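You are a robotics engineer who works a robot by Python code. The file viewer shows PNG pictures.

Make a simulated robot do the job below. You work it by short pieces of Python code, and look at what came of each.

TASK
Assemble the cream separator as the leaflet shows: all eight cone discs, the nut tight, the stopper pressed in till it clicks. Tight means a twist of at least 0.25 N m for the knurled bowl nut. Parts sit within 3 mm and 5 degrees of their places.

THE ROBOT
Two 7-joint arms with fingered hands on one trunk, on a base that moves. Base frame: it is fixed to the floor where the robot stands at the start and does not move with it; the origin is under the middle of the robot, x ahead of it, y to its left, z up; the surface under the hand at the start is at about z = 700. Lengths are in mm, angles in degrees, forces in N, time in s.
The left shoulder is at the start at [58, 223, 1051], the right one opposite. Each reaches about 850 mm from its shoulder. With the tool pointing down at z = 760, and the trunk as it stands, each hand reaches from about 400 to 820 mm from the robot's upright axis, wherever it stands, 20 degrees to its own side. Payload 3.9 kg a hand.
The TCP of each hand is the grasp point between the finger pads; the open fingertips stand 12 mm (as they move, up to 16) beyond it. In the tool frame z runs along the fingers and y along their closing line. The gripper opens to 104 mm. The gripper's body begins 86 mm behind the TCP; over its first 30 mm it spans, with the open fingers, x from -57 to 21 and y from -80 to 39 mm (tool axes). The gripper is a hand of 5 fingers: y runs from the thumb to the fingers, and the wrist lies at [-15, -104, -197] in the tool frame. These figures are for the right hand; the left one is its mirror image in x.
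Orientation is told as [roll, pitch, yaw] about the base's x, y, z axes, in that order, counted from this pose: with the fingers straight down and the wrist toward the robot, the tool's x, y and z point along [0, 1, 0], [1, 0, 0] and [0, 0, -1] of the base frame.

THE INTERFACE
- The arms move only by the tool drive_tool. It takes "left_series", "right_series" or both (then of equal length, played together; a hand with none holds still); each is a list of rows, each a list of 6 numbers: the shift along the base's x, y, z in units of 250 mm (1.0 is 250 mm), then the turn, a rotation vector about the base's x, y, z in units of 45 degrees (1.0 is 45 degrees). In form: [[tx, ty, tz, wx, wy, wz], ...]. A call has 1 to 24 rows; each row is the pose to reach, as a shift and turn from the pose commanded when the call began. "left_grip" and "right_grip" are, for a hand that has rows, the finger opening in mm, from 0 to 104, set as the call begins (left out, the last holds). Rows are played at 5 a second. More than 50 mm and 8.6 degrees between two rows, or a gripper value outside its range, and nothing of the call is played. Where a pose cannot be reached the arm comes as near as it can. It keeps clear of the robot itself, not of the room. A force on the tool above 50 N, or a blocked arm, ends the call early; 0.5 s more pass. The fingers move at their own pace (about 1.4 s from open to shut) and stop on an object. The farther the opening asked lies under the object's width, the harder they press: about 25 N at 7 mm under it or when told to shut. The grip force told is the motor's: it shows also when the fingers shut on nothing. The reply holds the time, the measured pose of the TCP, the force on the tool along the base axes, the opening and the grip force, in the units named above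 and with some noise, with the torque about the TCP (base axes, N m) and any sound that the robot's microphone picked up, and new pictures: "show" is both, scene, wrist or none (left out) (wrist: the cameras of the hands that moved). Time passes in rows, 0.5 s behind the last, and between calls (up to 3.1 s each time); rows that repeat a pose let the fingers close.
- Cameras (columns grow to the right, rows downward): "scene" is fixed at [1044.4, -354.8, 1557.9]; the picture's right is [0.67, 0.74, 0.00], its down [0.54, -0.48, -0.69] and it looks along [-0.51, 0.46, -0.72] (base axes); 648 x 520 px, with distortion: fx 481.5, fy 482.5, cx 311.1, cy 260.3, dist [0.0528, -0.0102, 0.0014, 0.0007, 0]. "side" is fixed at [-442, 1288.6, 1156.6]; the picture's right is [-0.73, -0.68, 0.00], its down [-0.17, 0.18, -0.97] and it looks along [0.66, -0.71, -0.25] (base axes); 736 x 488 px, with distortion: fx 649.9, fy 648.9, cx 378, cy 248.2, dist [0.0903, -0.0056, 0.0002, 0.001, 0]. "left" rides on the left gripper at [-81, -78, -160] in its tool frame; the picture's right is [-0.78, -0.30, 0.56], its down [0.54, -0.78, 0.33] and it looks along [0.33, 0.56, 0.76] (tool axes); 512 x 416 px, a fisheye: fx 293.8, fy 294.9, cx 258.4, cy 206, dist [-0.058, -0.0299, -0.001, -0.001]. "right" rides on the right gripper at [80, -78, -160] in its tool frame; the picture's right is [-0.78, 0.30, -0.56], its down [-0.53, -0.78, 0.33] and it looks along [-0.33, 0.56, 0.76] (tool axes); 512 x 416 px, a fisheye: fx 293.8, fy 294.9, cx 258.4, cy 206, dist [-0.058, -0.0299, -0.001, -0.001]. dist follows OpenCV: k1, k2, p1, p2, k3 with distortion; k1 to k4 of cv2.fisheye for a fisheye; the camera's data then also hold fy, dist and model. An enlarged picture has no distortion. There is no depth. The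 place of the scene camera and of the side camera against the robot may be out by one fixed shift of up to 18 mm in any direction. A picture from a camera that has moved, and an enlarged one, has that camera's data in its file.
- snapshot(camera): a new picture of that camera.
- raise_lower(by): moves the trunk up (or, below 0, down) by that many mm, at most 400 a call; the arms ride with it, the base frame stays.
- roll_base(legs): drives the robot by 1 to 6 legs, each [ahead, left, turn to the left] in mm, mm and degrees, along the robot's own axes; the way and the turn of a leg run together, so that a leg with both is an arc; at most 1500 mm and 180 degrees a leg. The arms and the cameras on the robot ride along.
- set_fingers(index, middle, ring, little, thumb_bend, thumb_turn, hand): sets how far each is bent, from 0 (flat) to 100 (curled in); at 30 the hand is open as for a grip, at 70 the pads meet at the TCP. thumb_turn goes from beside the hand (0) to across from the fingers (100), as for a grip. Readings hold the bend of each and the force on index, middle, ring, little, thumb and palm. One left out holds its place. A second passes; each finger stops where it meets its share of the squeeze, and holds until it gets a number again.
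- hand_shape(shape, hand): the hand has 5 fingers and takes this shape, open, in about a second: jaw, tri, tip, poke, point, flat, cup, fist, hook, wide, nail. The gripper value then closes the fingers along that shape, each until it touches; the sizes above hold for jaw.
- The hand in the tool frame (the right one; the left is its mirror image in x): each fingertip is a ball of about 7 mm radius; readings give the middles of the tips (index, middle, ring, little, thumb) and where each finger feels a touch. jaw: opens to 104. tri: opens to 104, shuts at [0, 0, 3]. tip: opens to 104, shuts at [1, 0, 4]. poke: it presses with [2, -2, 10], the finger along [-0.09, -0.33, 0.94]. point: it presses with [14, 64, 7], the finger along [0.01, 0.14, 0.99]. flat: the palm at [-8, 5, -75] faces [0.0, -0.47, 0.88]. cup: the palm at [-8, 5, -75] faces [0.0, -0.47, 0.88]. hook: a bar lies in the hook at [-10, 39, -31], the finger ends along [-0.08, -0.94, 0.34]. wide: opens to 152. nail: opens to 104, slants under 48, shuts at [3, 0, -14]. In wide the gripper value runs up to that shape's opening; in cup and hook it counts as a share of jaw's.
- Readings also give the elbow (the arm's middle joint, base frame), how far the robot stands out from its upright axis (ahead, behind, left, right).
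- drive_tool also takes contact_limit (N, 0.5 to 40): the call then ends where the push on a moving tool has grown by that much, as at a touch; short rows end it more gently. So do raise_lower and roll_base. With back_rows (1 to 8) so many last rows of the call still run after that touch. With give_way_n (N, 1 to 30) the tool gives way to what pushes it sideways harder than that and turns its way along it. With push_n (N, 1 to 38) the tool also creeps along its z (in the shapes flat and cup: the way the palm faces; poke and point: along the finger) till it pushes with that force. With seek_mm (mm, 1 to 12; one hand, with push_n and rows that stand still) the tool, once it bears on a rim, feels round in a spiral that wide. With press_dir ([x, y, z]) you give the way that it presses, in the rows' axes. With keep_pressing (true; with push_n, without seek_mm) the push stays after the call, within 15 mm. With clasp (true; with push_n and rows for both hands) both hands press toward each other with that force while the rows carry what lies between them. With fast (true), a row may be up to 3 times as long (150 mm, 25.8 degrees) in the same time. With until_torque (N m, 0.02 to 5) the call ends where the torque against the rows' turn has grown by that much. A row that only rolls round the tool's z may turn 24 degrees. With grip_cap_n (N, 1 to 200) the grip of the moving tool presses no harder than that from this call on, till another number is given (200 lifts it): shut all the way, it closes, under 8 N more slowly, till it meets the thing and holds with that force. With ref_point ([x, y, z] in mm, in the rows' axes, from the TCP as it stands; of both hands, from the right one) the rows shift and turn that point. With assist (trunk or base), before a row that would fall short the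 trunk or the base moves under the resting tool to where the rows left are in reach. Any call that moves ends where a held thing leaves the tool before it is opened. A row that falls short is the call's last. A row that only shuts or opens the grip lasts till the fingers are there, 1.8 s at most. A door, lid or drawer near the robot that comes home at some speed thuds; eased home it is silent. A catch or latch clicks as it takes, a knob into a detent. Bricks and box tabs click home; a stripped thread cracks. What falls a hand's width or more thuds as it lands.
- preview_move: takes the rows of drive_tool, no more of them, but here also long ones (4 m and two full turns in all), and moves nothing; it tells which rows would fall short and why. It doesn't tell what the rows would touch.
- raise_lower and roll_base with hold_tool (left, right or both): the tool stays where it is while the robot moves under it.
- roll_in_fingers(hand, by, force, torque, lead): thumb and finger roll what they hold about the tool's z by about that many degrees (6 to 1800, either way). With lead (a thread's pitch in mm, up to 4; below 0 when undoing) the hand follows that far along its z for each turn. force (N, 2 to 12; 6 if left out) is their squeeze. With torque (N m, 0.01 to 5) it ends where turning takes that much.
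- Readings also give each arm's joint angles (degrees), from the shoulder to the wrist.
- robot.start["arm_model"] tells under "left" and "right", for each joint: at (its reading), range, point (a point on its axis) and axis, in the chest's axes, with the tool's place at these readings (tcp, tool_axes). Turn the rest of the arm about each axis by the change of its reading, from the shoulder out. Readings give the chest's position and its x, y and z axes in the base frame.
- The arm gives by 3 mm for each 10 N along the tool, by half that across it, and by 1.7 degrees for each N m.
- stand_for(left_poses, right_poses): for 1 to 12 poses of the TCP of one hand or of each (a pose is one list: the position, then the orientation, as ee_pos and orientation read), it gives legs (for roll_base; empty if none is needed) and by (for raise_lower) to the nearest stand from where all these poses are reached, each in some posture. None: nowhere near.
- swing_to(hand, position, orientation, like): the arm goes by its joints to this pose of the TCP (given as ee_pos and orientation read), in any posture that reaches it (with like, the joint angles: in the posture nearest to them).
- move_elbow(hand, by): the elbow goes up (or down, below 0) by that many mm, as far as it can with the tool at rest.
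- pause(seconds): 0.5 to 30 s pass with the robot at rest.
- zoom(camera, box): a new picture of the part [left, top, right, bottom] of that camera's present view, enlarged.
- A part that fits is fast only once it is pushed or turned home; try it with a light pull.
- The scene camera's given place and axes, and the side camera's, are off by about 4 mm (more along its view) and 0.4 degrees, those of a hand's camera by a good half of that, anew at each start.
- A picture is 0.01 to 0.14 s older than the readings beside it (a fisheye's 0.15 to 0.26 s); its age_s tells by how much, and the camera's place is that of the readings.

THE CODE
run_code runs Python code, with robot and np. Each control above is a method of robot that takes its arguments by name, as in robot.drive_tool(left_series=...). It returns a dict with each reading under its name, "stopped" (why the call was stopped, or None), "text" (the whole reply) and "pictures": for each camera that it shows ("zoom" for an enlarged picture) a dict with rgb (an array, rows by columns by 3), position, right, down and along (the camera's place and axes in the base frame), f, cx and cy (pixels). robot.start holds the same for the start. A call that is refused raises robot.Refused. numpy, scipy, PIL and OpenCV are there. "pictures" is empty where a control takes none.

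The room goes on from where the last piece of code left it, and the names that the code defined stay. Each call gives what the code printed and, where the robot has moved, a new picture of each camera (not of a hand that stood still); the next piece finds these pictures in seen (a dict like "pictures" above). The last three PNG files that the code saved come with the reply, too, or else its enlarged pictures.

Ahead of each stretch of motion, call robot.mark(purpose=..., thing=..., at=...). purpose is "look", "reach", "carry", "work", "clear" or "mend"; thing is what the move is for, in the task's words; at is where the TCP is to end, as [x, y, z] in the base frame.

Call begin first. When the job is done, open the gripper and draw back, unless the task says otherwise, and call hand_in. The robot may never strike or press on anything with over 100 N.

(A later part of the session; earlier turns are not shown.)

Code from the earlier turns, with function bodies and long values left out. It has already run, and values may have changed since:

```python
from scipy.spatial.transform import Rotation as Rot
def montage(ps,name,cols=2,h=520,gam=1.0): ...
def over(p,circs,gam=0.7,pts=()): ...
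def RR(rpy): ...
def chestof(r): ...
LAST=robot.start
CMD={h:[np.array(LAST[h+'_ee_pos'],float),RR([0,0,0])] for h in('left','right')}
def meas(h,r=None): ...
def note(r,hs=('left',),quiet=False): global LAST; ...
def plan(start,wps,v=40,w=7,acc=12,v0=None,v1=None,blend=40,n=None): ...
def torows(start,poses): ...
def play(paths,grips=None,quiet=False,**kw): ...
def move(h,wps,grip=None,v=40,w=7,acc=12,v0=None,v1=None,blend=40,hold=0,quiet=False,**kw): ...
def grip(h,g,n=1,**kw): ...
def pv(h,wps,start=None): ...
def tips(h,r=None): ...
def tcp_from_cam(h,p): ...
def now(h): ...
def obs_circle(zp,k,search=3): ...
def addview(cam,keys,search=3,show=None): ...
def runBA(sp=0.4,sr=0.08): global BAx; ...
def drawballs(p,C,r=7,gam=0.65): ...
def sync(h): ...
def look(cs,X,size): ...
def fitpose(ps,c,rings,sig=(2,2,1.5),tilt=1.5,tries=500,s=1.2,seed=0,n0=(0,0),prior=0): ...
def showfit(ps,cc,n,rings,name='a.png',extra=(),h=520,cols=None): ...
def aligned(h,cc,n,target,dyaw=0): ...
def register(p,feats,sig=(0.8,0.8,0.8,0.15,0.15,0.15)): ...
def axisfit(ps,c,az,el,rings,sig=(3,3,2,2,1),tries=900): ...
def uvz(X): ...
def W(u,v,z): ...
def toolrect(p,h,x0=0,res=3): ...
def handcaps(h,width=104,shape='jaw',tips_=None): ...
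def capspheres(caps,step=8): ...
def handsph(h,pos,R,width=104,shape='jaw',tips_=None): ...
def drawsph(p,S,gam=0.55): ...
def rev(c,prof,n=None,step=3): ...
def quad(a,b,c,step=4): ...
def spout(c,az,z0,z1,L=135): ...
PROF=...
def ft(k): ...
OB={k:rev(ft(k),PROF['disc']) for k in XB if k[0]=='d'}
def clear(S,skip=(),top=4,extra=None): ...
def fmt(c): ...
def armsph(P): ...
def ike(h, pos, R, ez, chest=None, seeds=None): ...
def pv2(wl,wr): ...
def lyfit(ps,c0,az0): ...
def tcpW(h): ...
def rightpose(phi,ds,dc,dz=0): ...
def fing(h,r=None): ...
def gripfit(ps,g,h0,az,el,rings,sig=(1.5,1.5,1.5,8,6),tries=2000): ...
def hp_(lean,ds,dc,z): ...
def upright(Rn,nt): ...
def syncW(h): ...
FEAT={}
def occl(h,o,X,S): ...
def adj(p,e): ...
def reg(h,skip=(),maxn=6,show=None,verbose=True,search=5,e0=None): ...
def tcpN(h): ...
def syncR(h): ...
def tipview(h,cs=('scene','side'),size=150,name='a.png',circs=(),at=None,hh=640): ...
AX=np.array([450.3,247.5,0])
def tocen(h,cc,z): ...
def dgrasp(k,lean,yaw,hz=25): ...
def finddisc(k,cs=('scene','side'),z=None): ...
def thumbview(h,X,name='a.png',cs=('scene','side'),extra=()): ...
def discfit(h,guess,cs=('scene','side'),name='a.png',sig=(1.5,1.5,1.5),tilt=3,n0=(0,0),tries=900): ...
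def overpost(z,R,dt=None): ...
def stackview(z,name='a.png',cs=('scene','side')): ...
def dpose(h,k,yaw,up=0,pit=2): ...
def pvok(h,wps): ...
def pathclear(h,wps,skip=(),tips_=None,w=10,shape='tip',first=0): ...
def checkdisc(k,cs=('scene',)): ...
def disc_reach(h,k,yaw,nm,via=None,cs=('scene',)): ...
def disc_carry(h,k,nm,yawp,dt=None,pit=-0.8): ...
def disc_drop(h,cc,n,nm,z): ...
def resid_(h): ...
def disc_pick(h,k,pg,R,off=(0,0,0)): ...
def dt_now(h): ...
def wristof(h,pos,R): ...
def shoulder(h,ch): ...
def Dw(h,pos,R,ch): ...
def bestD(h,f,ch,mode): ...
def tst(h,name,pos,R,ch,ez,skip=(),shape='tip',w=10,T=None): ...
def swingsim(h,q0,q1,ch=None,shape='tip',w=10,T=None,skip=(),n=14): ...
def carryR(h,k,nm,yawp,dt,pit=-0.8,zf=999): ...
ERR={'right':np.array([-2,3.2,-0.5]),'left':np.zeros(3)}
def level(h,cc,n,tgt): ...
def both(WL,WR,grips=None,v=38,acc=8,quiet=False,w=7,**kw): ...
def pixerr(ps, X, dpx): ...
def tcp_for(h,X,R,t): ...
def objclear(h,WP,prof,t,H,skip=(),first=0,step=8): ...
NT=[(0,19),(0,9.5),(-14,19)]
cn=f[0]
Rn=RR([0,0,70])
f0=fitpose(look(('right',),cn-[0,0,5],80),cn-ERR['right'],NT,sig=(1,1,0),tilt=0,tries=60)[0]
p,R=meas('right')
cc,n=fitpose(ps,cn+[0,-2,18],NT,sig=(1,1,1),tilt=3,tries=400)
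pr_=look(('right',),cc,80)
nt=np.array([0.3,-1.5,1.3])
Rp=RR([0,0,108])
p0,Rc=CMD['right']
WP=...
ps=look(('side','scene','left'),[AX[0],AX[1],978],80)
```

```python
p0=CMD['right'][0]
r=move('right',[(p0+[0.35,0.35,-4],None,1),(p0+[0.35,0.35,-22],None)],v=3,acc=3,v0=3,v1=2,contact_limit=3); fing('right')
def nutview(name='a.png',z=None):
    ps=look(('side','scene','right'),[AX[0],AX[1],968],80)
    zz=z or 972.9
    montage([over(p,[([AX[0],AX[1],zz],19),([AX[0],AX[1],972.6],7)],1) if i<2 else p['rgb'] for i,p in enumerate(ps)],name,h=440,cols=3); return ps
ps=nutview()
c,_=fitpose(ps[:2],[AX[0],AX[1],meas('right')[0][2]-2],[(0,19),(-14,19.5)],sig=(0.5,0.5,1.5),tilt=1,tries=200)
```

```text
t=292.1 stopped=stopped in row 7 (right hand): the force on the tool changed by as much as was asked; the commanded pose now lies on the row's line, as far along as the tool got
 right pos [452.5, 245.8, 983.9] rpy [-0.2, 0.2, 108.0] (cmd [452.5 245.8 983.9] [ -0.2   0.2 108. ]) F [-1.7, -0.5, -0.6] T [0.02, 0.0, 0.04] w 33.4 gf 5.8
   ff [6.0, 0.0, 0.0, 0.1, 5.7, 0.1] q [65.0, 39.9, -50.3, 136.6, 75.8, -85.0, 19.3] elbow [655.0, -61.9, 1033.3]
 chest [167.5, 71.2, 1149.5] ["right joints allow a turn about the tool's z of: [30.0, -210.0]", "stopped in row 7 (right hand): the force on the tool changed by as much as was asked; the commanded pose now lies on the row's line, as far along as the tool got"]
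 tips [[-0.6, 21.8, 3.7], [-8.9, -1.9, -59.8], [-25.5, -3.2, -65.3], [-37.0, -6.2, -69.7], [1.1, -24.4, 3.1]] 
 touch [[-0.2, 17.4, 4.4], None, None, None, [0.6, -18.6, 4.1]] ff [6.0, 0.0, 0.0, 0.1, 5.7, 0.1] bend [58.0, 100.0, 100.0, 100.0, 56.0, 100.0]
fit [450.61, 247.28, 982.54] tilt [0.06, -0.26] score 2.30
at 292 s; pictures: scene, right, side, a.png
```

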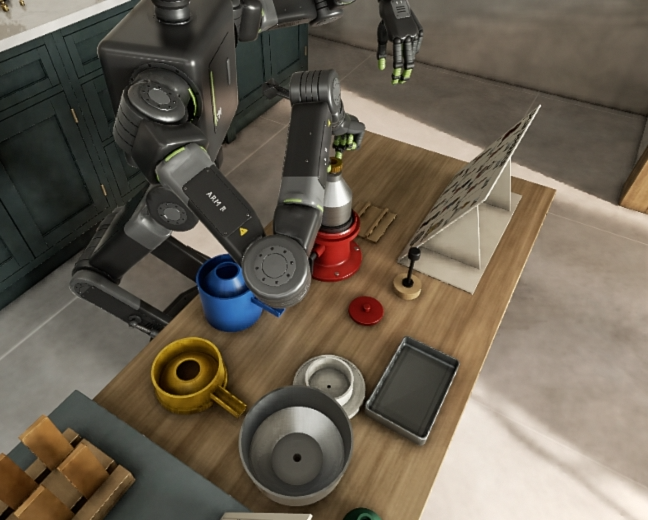

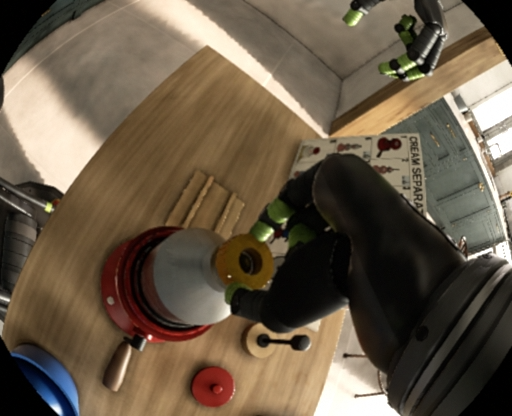

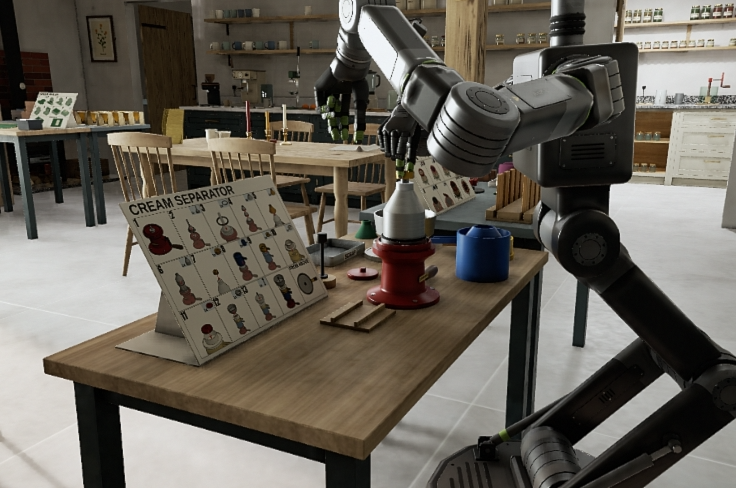

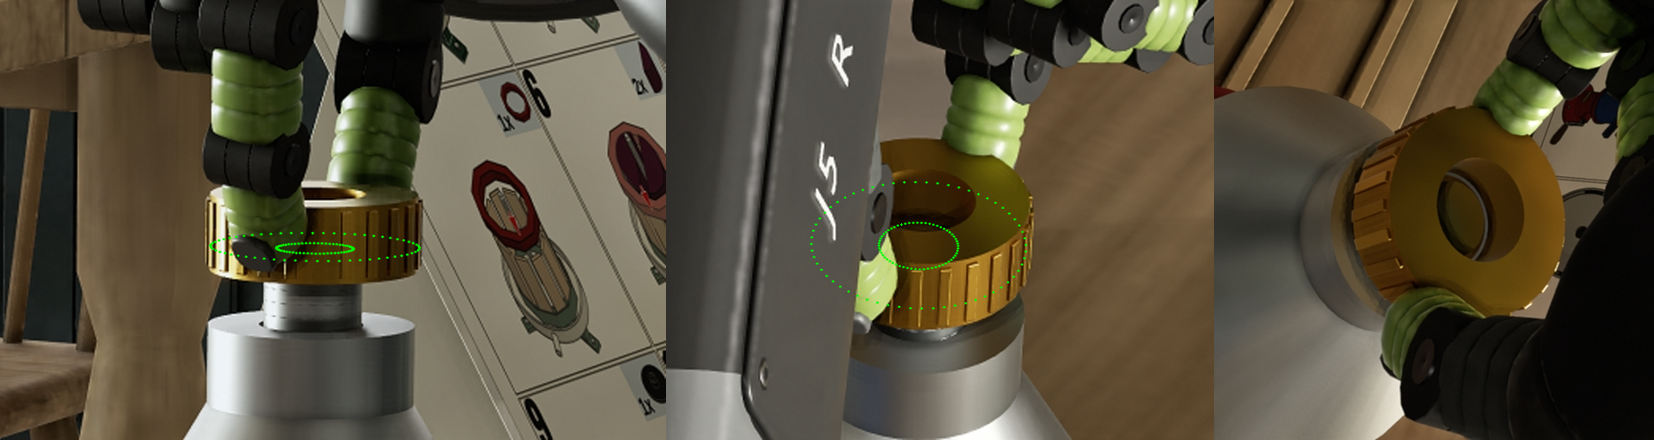

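```python
robot.mark(purpose='work',thing='knurled bowl nut',at=[float(x) for x in meas('right')[0]-[0,0,12]])
r=note(robot.roll_in_fingers(hand='right',by=180,force=6,torque=0.15,lead=4),quiet=True)
print([l for l in r['text'].split('\n') if not l.startswith('left')]); syncR('right')
ps=nutview()
c,_=fitpose(ps[:2],[AX[0],AX[1],981.5],[(0,19),(-14,19.5)],sig=(0.5,0.5,1.5),tilt=1,tries=200)
```

```text
['time: 304.8', 'right_ee_pos: [454.2, 247.8, 982.9]', 'right_orientation: [-0.3, 0.2, 108.0]', 'right_force: [0.7, -0.3, -0.3]', 'right_wrist_torque: [0.0, 0.01, 0.0]', 'right_grip_width: 38.1', 'right_finger_force: 0.0', 'right_shape: tip', 'right_bend: [56.0, 96.0, 98.0, 98.0, 58.0, 100.0]', 'right_finger forces: [0.1, 0.1, 0.0, 0.0, 0.1, 0.0]', 'right_fingertips: [[7.9, 25.9, 4.1], [-8.6, -3.6, -52.3], [-24.6, -7.0, -59.4], [-36.7, -7.2, -65.5], [-8.3, -27.0, 2.9]]', 'right_joint angles: [64.7, 40.0, -50.5, 136.6, 75.3, -84.7, 19.2]', 'right_elbow: [653.7, -62.1, 1032.0]', 'trunk travel left (down, up): [-265.0, 127.0]', 'robot x, y, heading: [178.4, 78.4, 41.3]', 'stands out: [486.0, 386.0, 550.0, 498.0]', 'chest position: [167.8, 71.2, 1149.6]', 'chest axes: [[0.7485, 0.6604, -0.0602], [-0.6617, 0.7498, -0.0004], [0.0449, 0.0402, 0.9982]]', 'fingers rolled: 180.0', 'strokes: 6']
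fit [450.46, 247.04, 981.06] tilt [0.14, 0.1] score 2.42
at 305 s; pictures: scene, right, side, a.png
```

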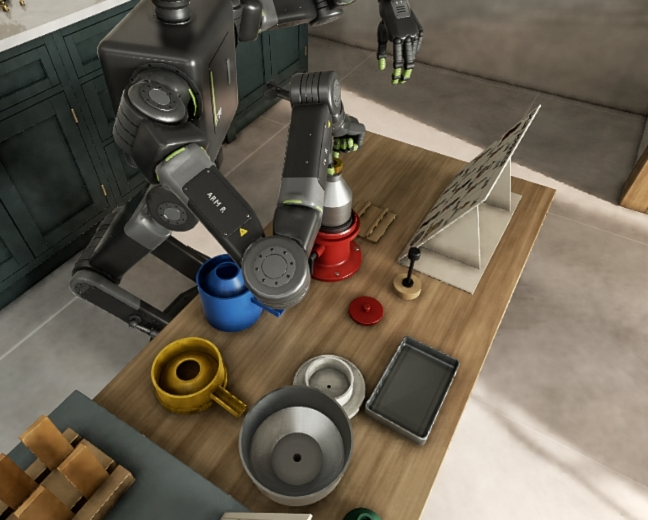

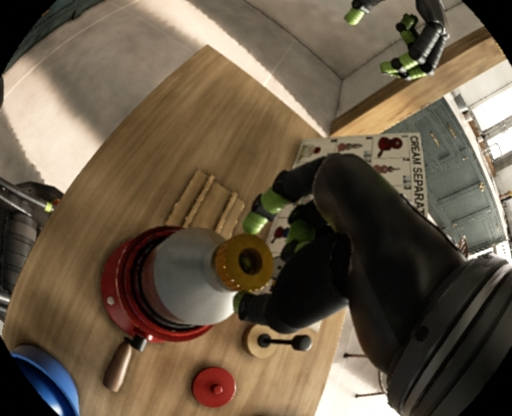

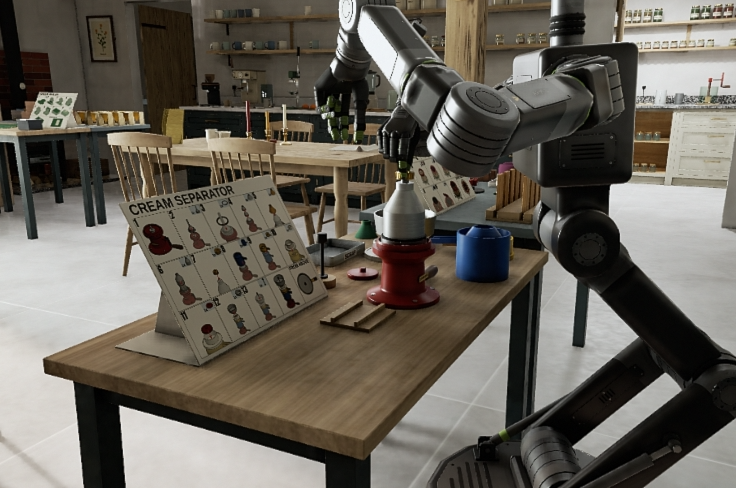

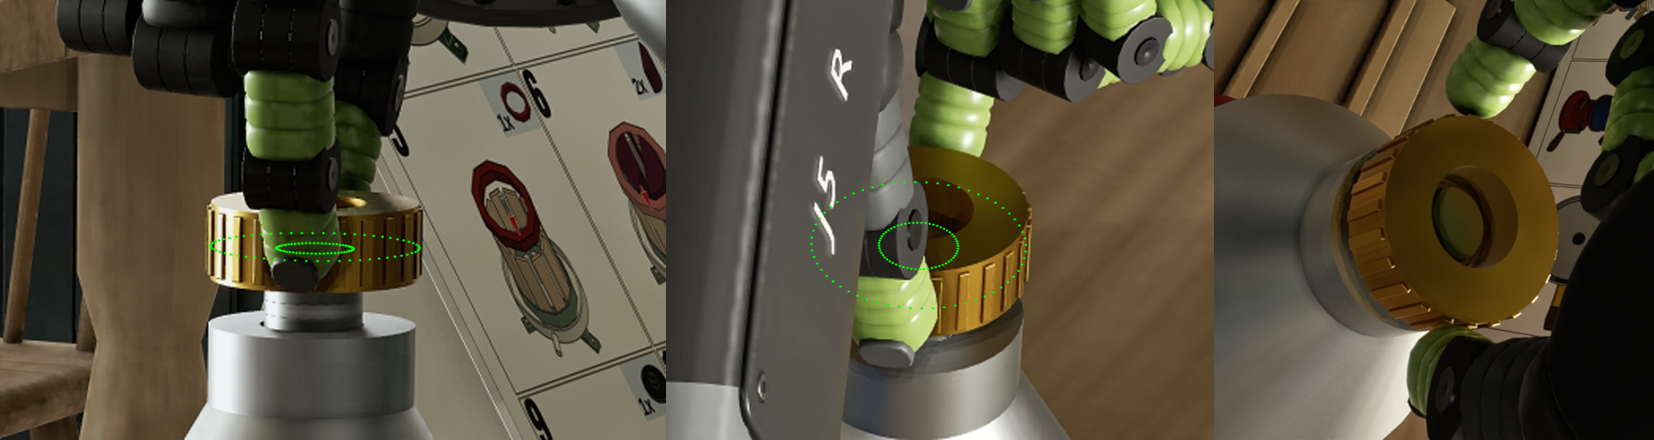

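```python
r=note(robot.roll_in_fingers(hand='right',by=900,force=6,torque=0.15,lead=3.5),quiet=True)
print([l for l in r['text'].split('\n') if not l.startswith('left')]); syncR('right')
ps=nutview()
c,_=fitpose(ps[:2],[AX[0],AX[1],974],[(0,19),(-14,19.5)],sig=(0.5,0.5,1.5),tilt=1,tries=200)
```

```text
['time: 350.9', 'right_ee_pos: [453.1, 246.9, 973.5]', 'right_orientation: [-0.2, 0.2, 108.0]', 'right_force: [0.3, 0.3, 0.9]', 'right_mean force: [0.49, -0.97, 0.08]', 'right_wrist_torque: [-0.01, 0.01, -0.01]', 'right_grip_width: 39.4', 'right_finger_force: 0.1', 'right_shape: tip', 'right_bend: [54.0, 95.0, 97.0, 99.0, 58.0, 100.0]', 'right_finger forces: [0.1, 0.1, 0.1, 0.1, 0.1, 0.0]', 'right_fingertips: [[6.5, 26.0, 3.9], [-7.8, -3.1, -51.8], [-25.6, -7.1, -59.5], [-35.3, -8.1, -64.6], [-7.2, -26.8, 3.0]]', 'right_joint angles: [63.4, 40.3, -51.2, 136.8, 74.0, -83.9, 18.6]', 'right_elbow: [650.4, -68.6, 1027.9]', 'trunk travel left (down, up): [-265.0, 127.0]', 'robot x, y, heading: [178.4, 78.4, 41.3]', 'stands out: [486.0, 386.0, 550.0, 499.0]', 'chest position: [167.7, 71.2, 1149.6]', 'chest axes: [[0.7484, 0.6605, -0.0602], [-0.6617, 0.7498, -0.0004], [0.0449, 0.0402, 0.9982]]', 'fingers rolled: 897.0', 'strokes: 22']
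fit [450.22, 246.99, 972.67] tilt [0.13, 0.14] score 2.18
at 351 s; pictures: scene, right, side, a.png
```

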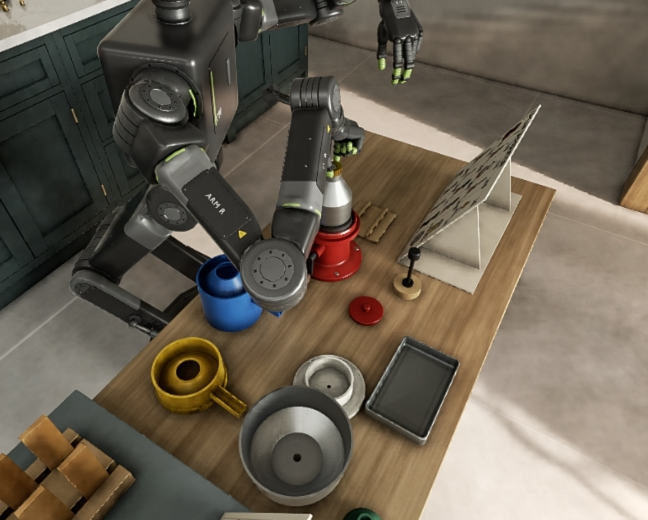

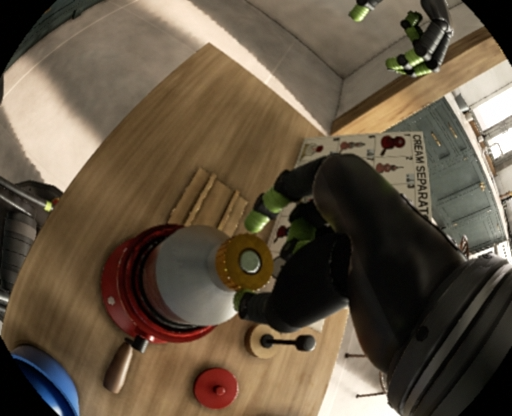

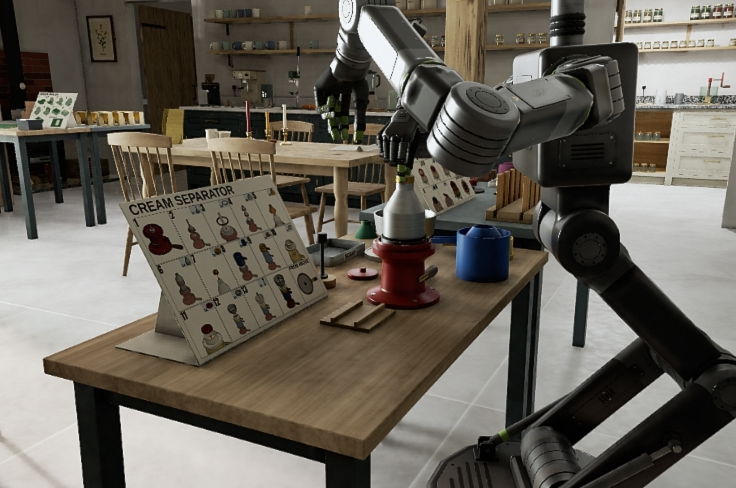

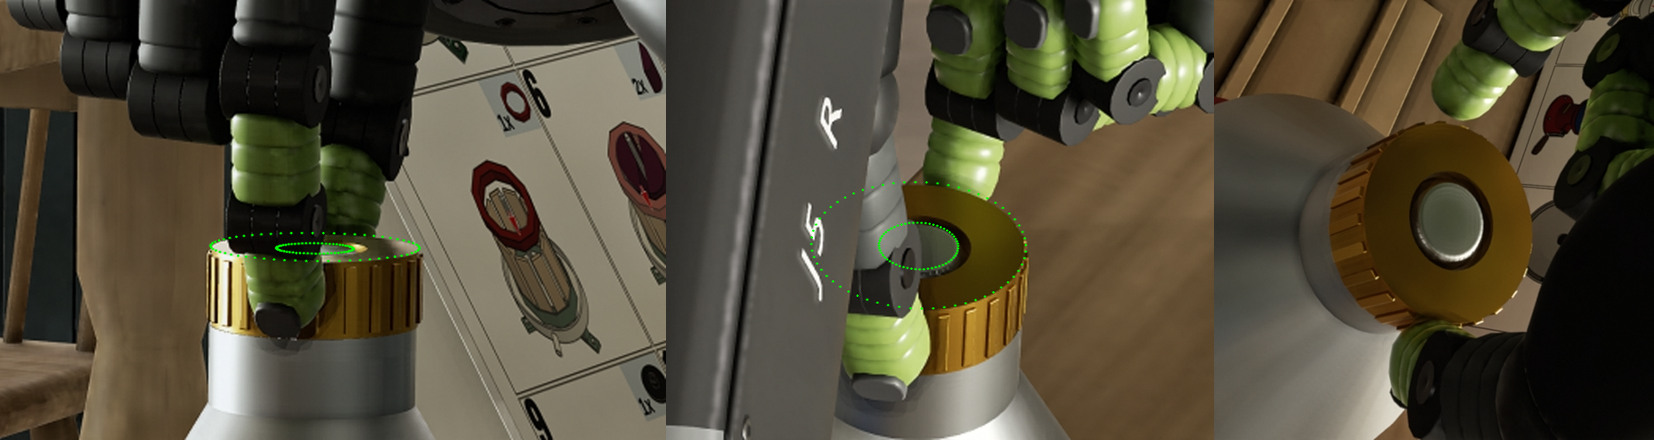

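```python
p0=CMD['right'][0]
r=move('right',[(p0+[0,-0.6,-2.6],None)],v=4,acc=3,grip_cap_n=200,quiet=True); print(meas('right')[0],r['right_finger forces'])
b4=look(('side','scene','right'),[AX[0],AX[1],966],60)
r=note(robot.roll_in_fingers(hand='right',by=150,force=12,torque=0.35,lead=3),quiet=True)
print([l for l in r['text'].split('\n') if not l.startswith('left')]); syncR('right')
af=look(('side','scene','right'),[AX[0],AX[1],966],60)
montage([p['rgb'] for p in b4+af],'a.png',h=400,cols=3)
```

```text
[452.1 245.3 968.6] [0.0, 0.0, 0.1, 0.0, 0.1, 0.0]
['time: 364.6', 'right_ee_pos: [453.5, 245.3, 969.0]', 'right_orientation: [-0.2, 0.2, 108.0]', 'right_force: [-0.8, 0.2, 0.5]', 'right_mean force: [0.01, 0.06, 0.25]', 'right_wrist_torque: [0.02, -0.03, 0.03]', 'right_grip_width: 37.3', 'right_finger_force: 0.0', 'right_shape: tip', 'right_bend: [55.0, 96.0, 98.0, 99.0, 58.0, 100.0]', 'right_finger forces: [0.0, 0.0, 0.0, 0.0, 0.1, 0.0]', 'right_fingertips: [[8.2, 25.9, 4.3], [-7.7, -2.5, -51.1], [-25.0, -6.6, -59.0], [-36.1, -6.1, -66.5], [-9.5, -25.6, 3.1]]', 'right_joint angles: [62.8, 40.6, -51.4, 137.0, 73.4, -83.5, 18.4]', 'right_elbow: [651.9, -68.6, 1025.2]', 'trunk travel left (down, up): [-265.0, 127.0]', 'robot x, y, heading: [178.4, 78.4, 41.3]', 'stands out: [486.0, 386.0, 550.0, 501.0]', 'chest position: [167.7, 71.2, 1149.5]', 'chest axes: [[0.7484, 0.6605, -0.0602], [-0.6617, 0.7498, -0.0004], [0.0448, 0.0402, 0.9982]]', 'fingers rolled: 153.0', 'strokes: 5']
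at 365 s; pictures: scene, right, side, a.png
```

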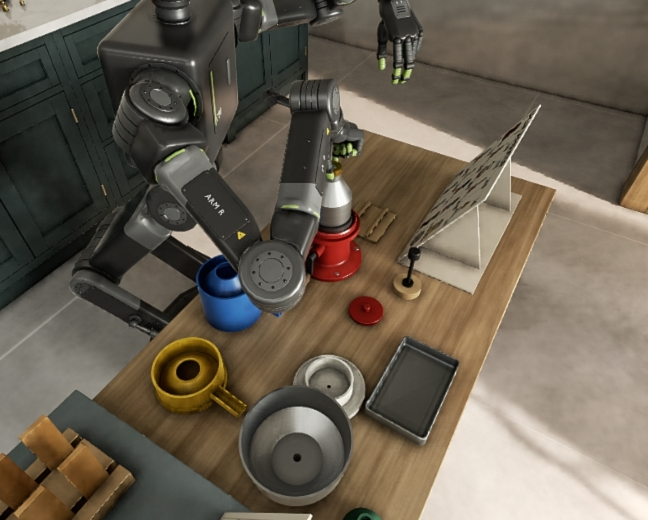

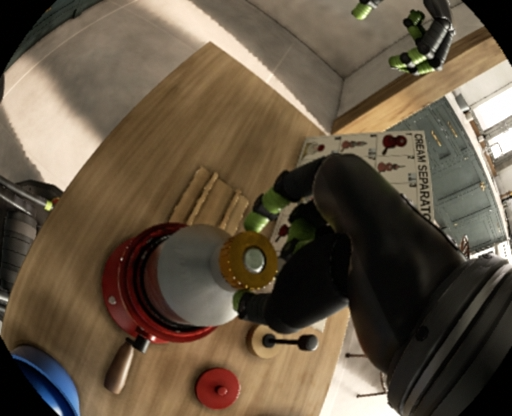

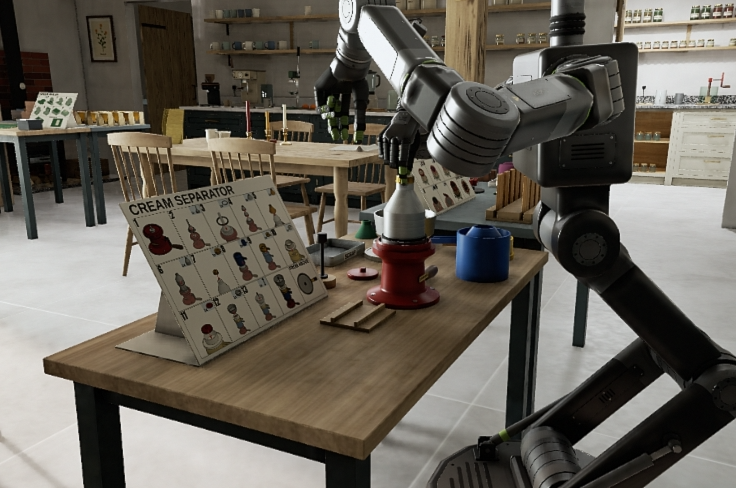

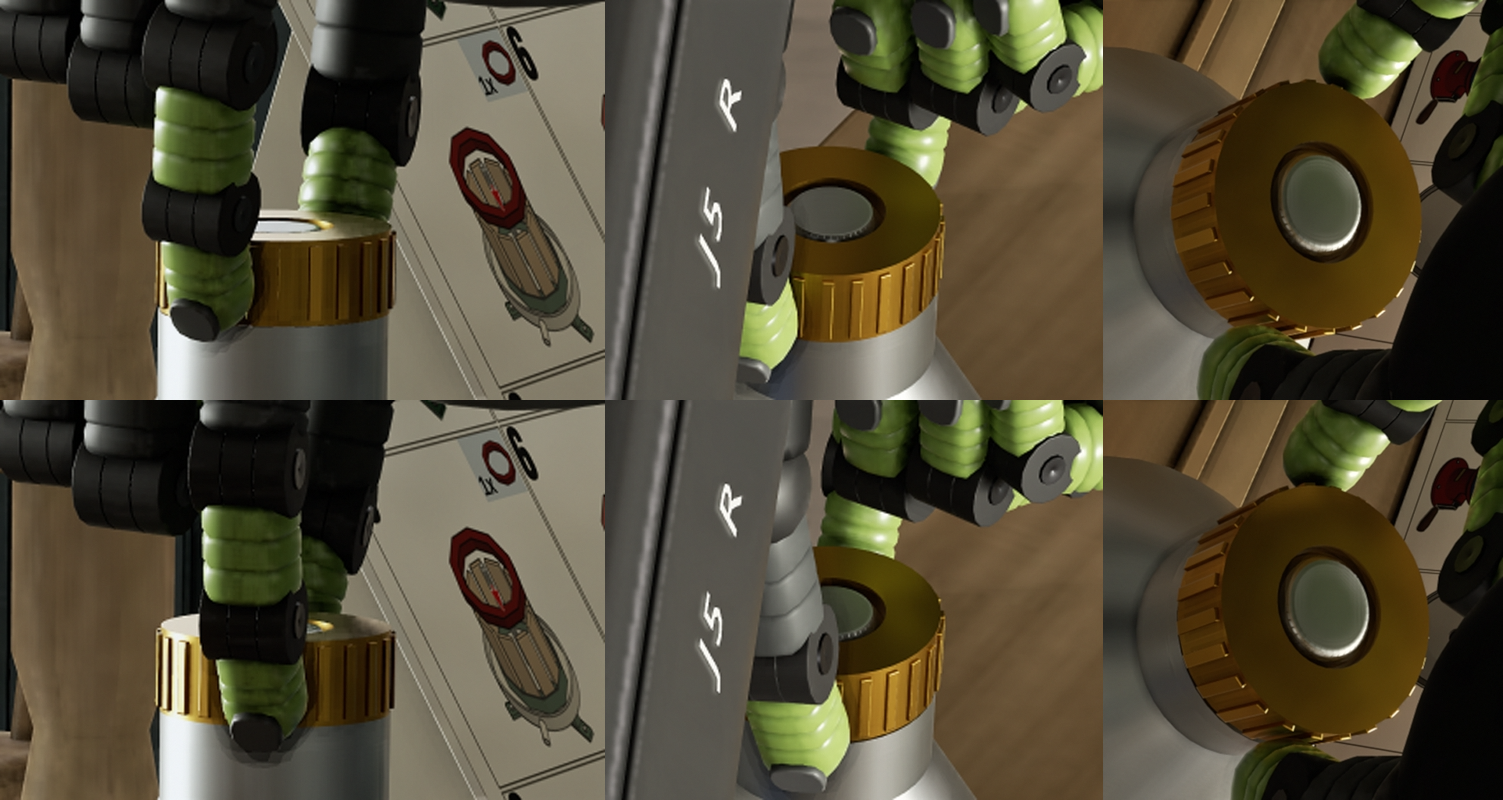

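```python
import cv2
ims=[]
for i in (0,2):
    for p in (b4[i],af[i]):
        g=cv2.cvtColor(p['rgb'],cv2.COLOR_RGB2GRAY).astype(np.float32); hp=cv2.GaussianBlur(g,(0,0),1.0)-cv2.GaussianBlur(g,(0,0),6)
        ims.append(np.repeat(np.clip(128+hp*22,0,255).astype(np.uint8)[...,None],3,2))
montage(ims,'a.png',h=480,cols=2)
ps=look(('side','left'),[AX[0],AX[1],850],150); montage([p['rgb'] for p in ps],'b.png',h=600,cols=2)
```

```text
at 365 s; pictures: a.png, b.png
```

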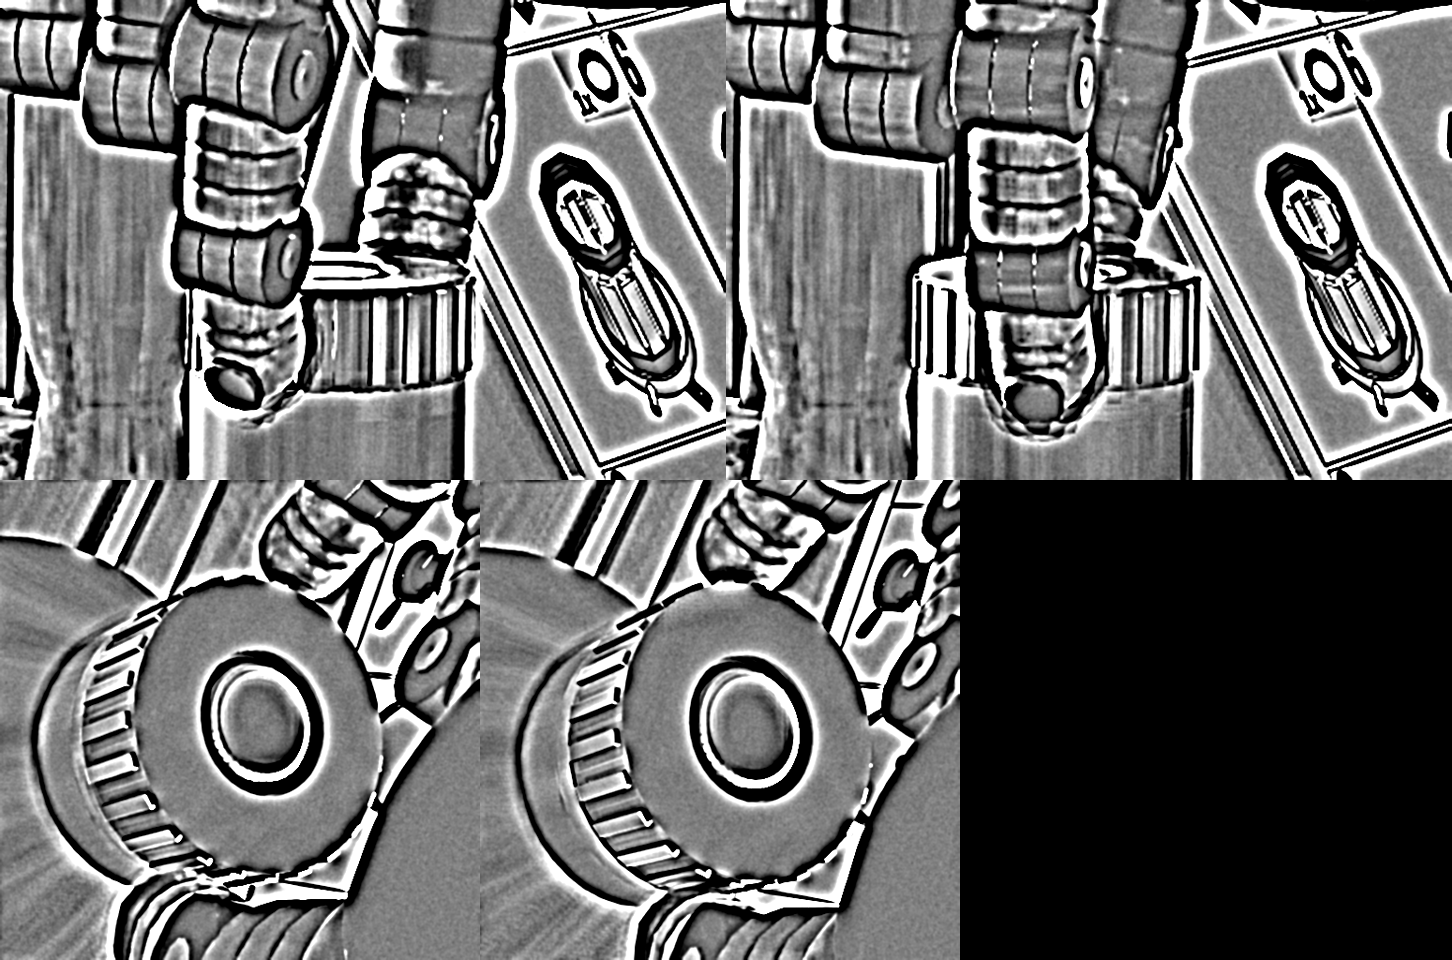

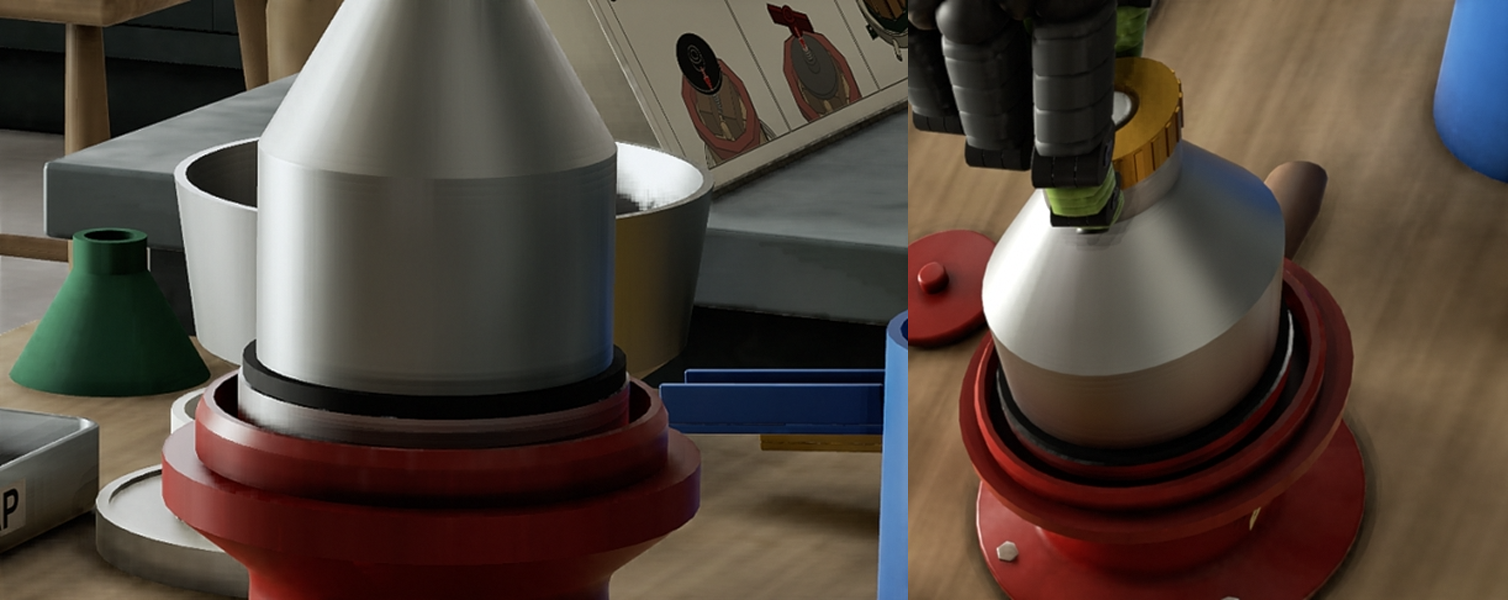

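```python
robot.mark(purpose='work',thing='knurled bowl nut',at=[float(x) for x in meas('right')[0]])
r=note(robot.hand_shape(shape='tri',hand='right'),quiet=True)
CMD['right']=[np.array([453.0,245.4,969.0]),RR([-0.2,0.2,108])] if False else CMD['right']
r=grip('right',22,8,grip_cap_n=30); fing('right')
b4=look(('side','scene','right'),[AX[0],AX[1],966],60)
montage([p['rgb'] for p in b4],'a.png',h=400,cols=3)
```

```text
t=369.1 stopped=None
 right pos [453.5, 244.8, 969.0] rpy [-0.2, 0.3, 108.1] (cmd [453.5 245.3 969. ] [ -0.2   0.2 108. ]) F [0.9, 0.3, -0.2] T [0.02, -0.03, 0.05] w 27.4 gf 21.1
   ff [9.7, 10.1, 0.0, 0.1, 18.6, 0.1] q [62.7, 40.6, -51.4, 137.0, 73.4, -83.5, 18.3] elbow [651.4, -69.4, 1027.0]
 chest [169.1, 72.3, 1149.5] ["right joints allow a turn about the tool's z of: [30.0, -210.0]"]
 tips [[8.6, 21.2, 4.2], [-9.3, 20.1, 3.9], [-24.5, -5.2, -65.6], [-36.7, -4.6, -70.8], [0.2, -24.0, 2.7]] 
 touch [[8.4, 18.0, 3.5], [-7.2, 16.6, 3.9], None, None, [0.8, -18.9, 3.4]] ff [9.7, 10.1, 0.0, 0.1, 18.6, 0.1] bend [59.0, 60.0, 100.0, 100.0, 57.0, 100.0]
at 369 s; pictures: scene, right, side, a.png
```

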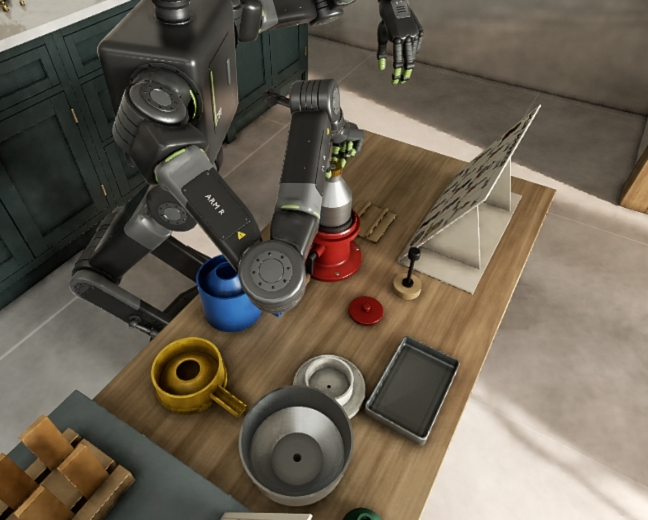

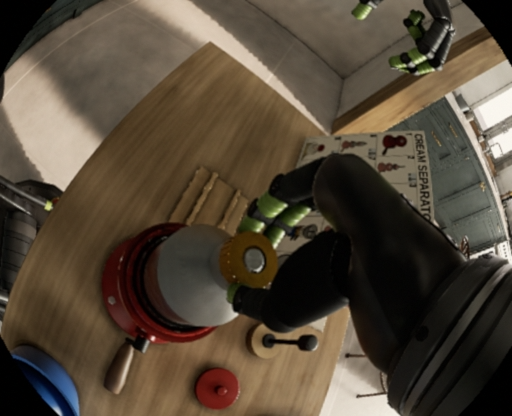

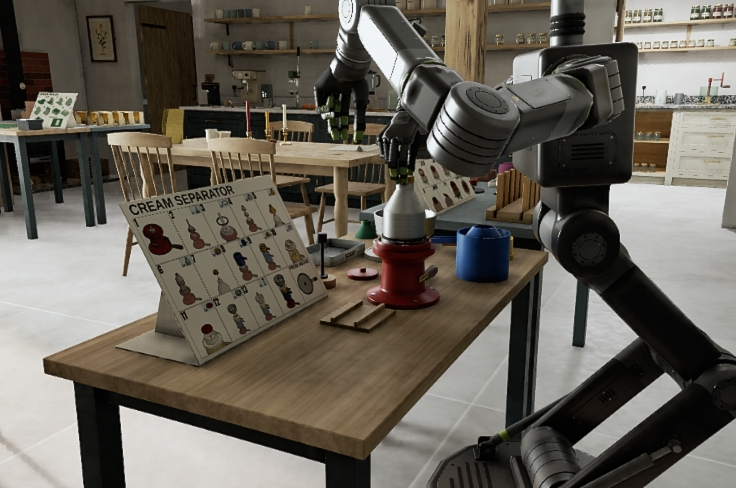

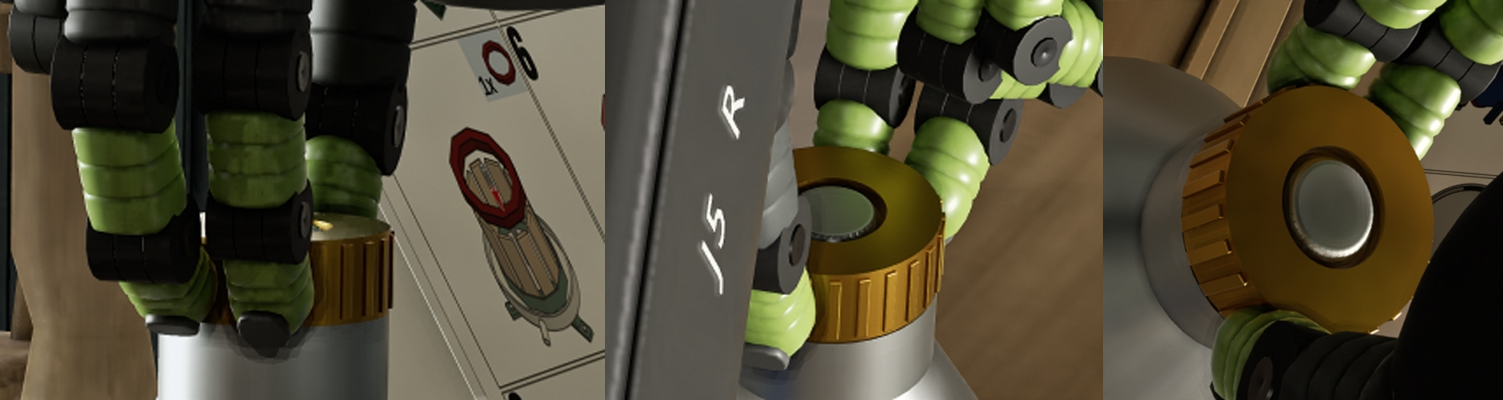

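```python
def twist(h,deg,step,C,**kw):
    p0,R0=CMD[h]; n=int(np.ceil(abs(deg)/step)); out=[]
    for k in range(1,n+1):
        Q=Rot.from_euler('z',deg*k/n,degrees=True).as_matrix(); out.append((C+Q@(p0-C),Q@R0))
    return play({h:out},None,False,**kw)
Cn=np.r_[AX[:2]-ERR['right'][:2]+[0,-0.2],969.]
print(Cn-CMD['right'][0])
r=twist('right',-22,2,Cn,until_torque=0.33); fing('right')
af=look(('side','scene','right'),[AX[0],AX[1],966],60)
montage([p['rgb'] for p in b4+af],'a.png',h=400,cols=3)
```

```text
[-0.2 -1.5  0. ]
t=371.8 stopped=None
 right pos [453.6, 244.3, 969.0] rpy [0.3, 0.2, 86.4] (cmd [454.  245.1 969. ] [-0.2  0.2 86. ]) F [1.9, 0.3, 0.8] T [0.04, 0.02, 0.04] w 27.6 gf 19.3
   ff [10.0, 10.4, 0.1, 0.0, 18.5, 0.0] q [63.7, 37.5, -54.0, 142.7, 60.0, -93.2, 44.4] elbow [648.7, -52.2, 1024.5]
 chest [169.2, 72.5, 1149.5] ["right joints allow a turn about the tool's z of: [0.0, -230.0]"]
 tips [[8.4, 20.8, 3.8], [-8.3, 20.3, 4.2], [-24.5, -5.2, -65.6], [-36.7, -4.6, -70.8], [-0.5, -23.5, 3.8]] 
 touch [[8.1, 17.1, 4.0], [-6.5, 15.2, 4.4], None, None, [0.9, -18.9, 3.1]] ff [10.0, 10.4, 0.1, 0.0, 18.5, 0.0] bend [59.0, 60.0, 100.0, 100.0, 58.0, 100.0]
at 372 s; pictures: scene, right, side, a.png
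```

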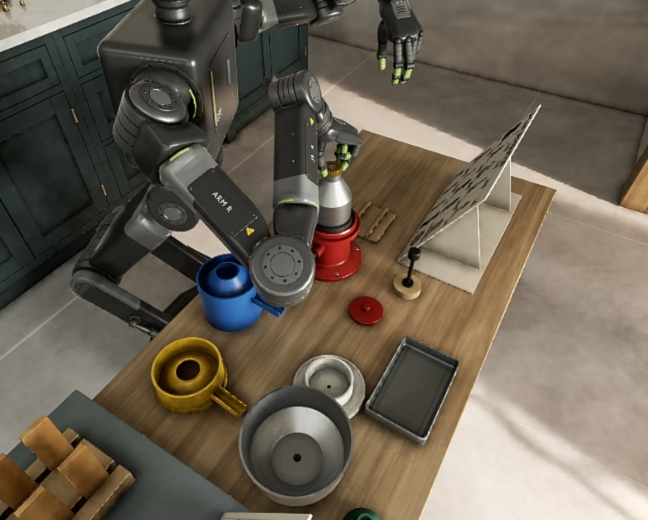

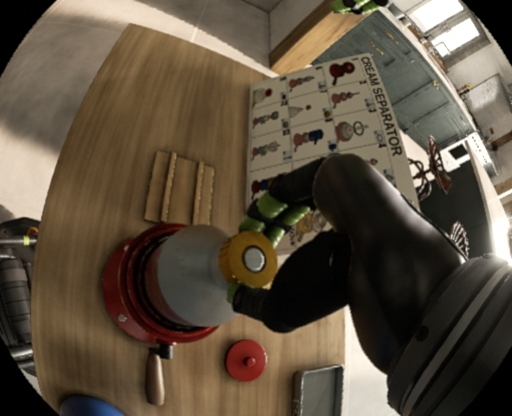

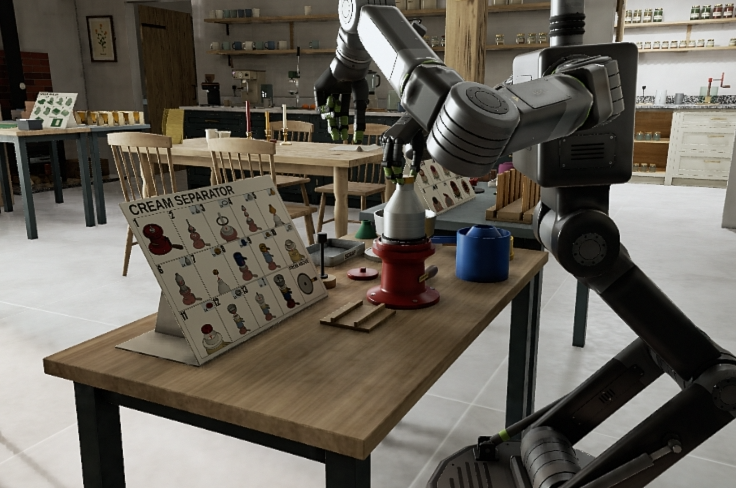

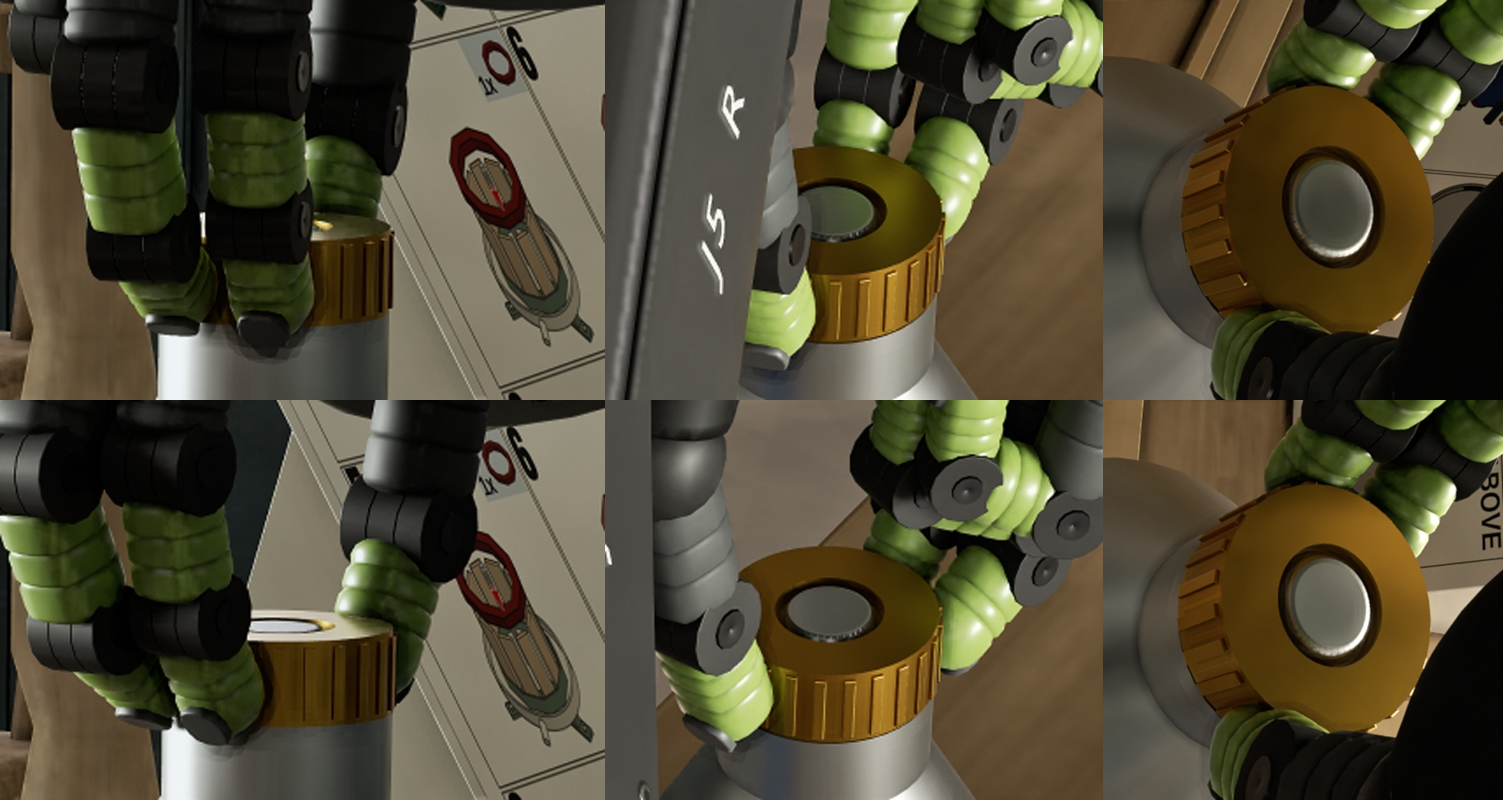

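```python
def Rside(psi,dip):
    psi,dip=np.radians([psi,dip]); z=np.array([np.cos(psi)*np.cos(dip),np.sin(psi)*np.cos(dip),-np.sin(dip)]); y=np.array([-np.sin(psi),np.cos(psi),0]); return np.c_[np.cross(y,z),y,z]
CH=chestof(LAST)
OB['stack']=rev([AX[0],AX[1],844.9],[(50,-17),(50,-5),(48.3,-5),(48.3,0),(45.3,0),(45.3,53),(19,99),(19,128),(0,128)])
SL=[[40,50,-20,100,20,-40,0],[60,40,-60,110,60,-50,40],[20,60,-30,100,-30,-40,60],[30,40,-30,90,80,-50,-60]]
for psi in(-55,-70,-85):
  for dip in (15,25):
    Rs=Rside(psi,dip); pgs=tcp_for('left',[AX[0],AX[1],884],Rs,np.array([0,-1.0,2]))
    q,e,P=ike('left',pgs,Rs,950,CH,SL)
    pl,Rl=CMD['left']
    WL=[(pgs-Rs[:,2]*150+[0,0,10],Rs,60),(pgs,Rs)]
    print(psi,dip,np.round(q),round(e,1),P[3].round(),fmt(clear(handsph('left',pgs+ERR['left'],Rs,104,'jaw'),[],3)),'pv',pvok('left',WL))
```

```text
-55 15 [ 37.  46. -80. 127. -24. -22. 148.] 0.0 [  9. 521. 950.] stack:5 housing:9 base:11 pv True
-55 25 [ 39.  45. -77. 132.  -1. -33. 123.] 0.0 [ 19. 523. 950.] stack:5 base:16 housing:16 pv True
-70 15 [ 38.  45. -72. 119.  72. -10.  55.] 0.0 [ 15. 522. 950.] stack:5 housing:9 base:11 pv True
-70 25 [ 39.  44. -69. 124.  50. -23.  73.] 0.0 [ 21. 523. 950.] stack:5 base:16 housing:16 pv True
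-85 15 [ 41.  41. -68. 109. 118. -28.   9.] 0.0 [ 44. 522. 946.] stack:5 housing:9 base:11 pv True
-85 25 [ 42.  40. -66. 114.  95. -32.  28.] 0.0 [ 48. 525. 950.] stack:5 base:16 housing:16 pv True
at 372 s; pictures: scene, side
```

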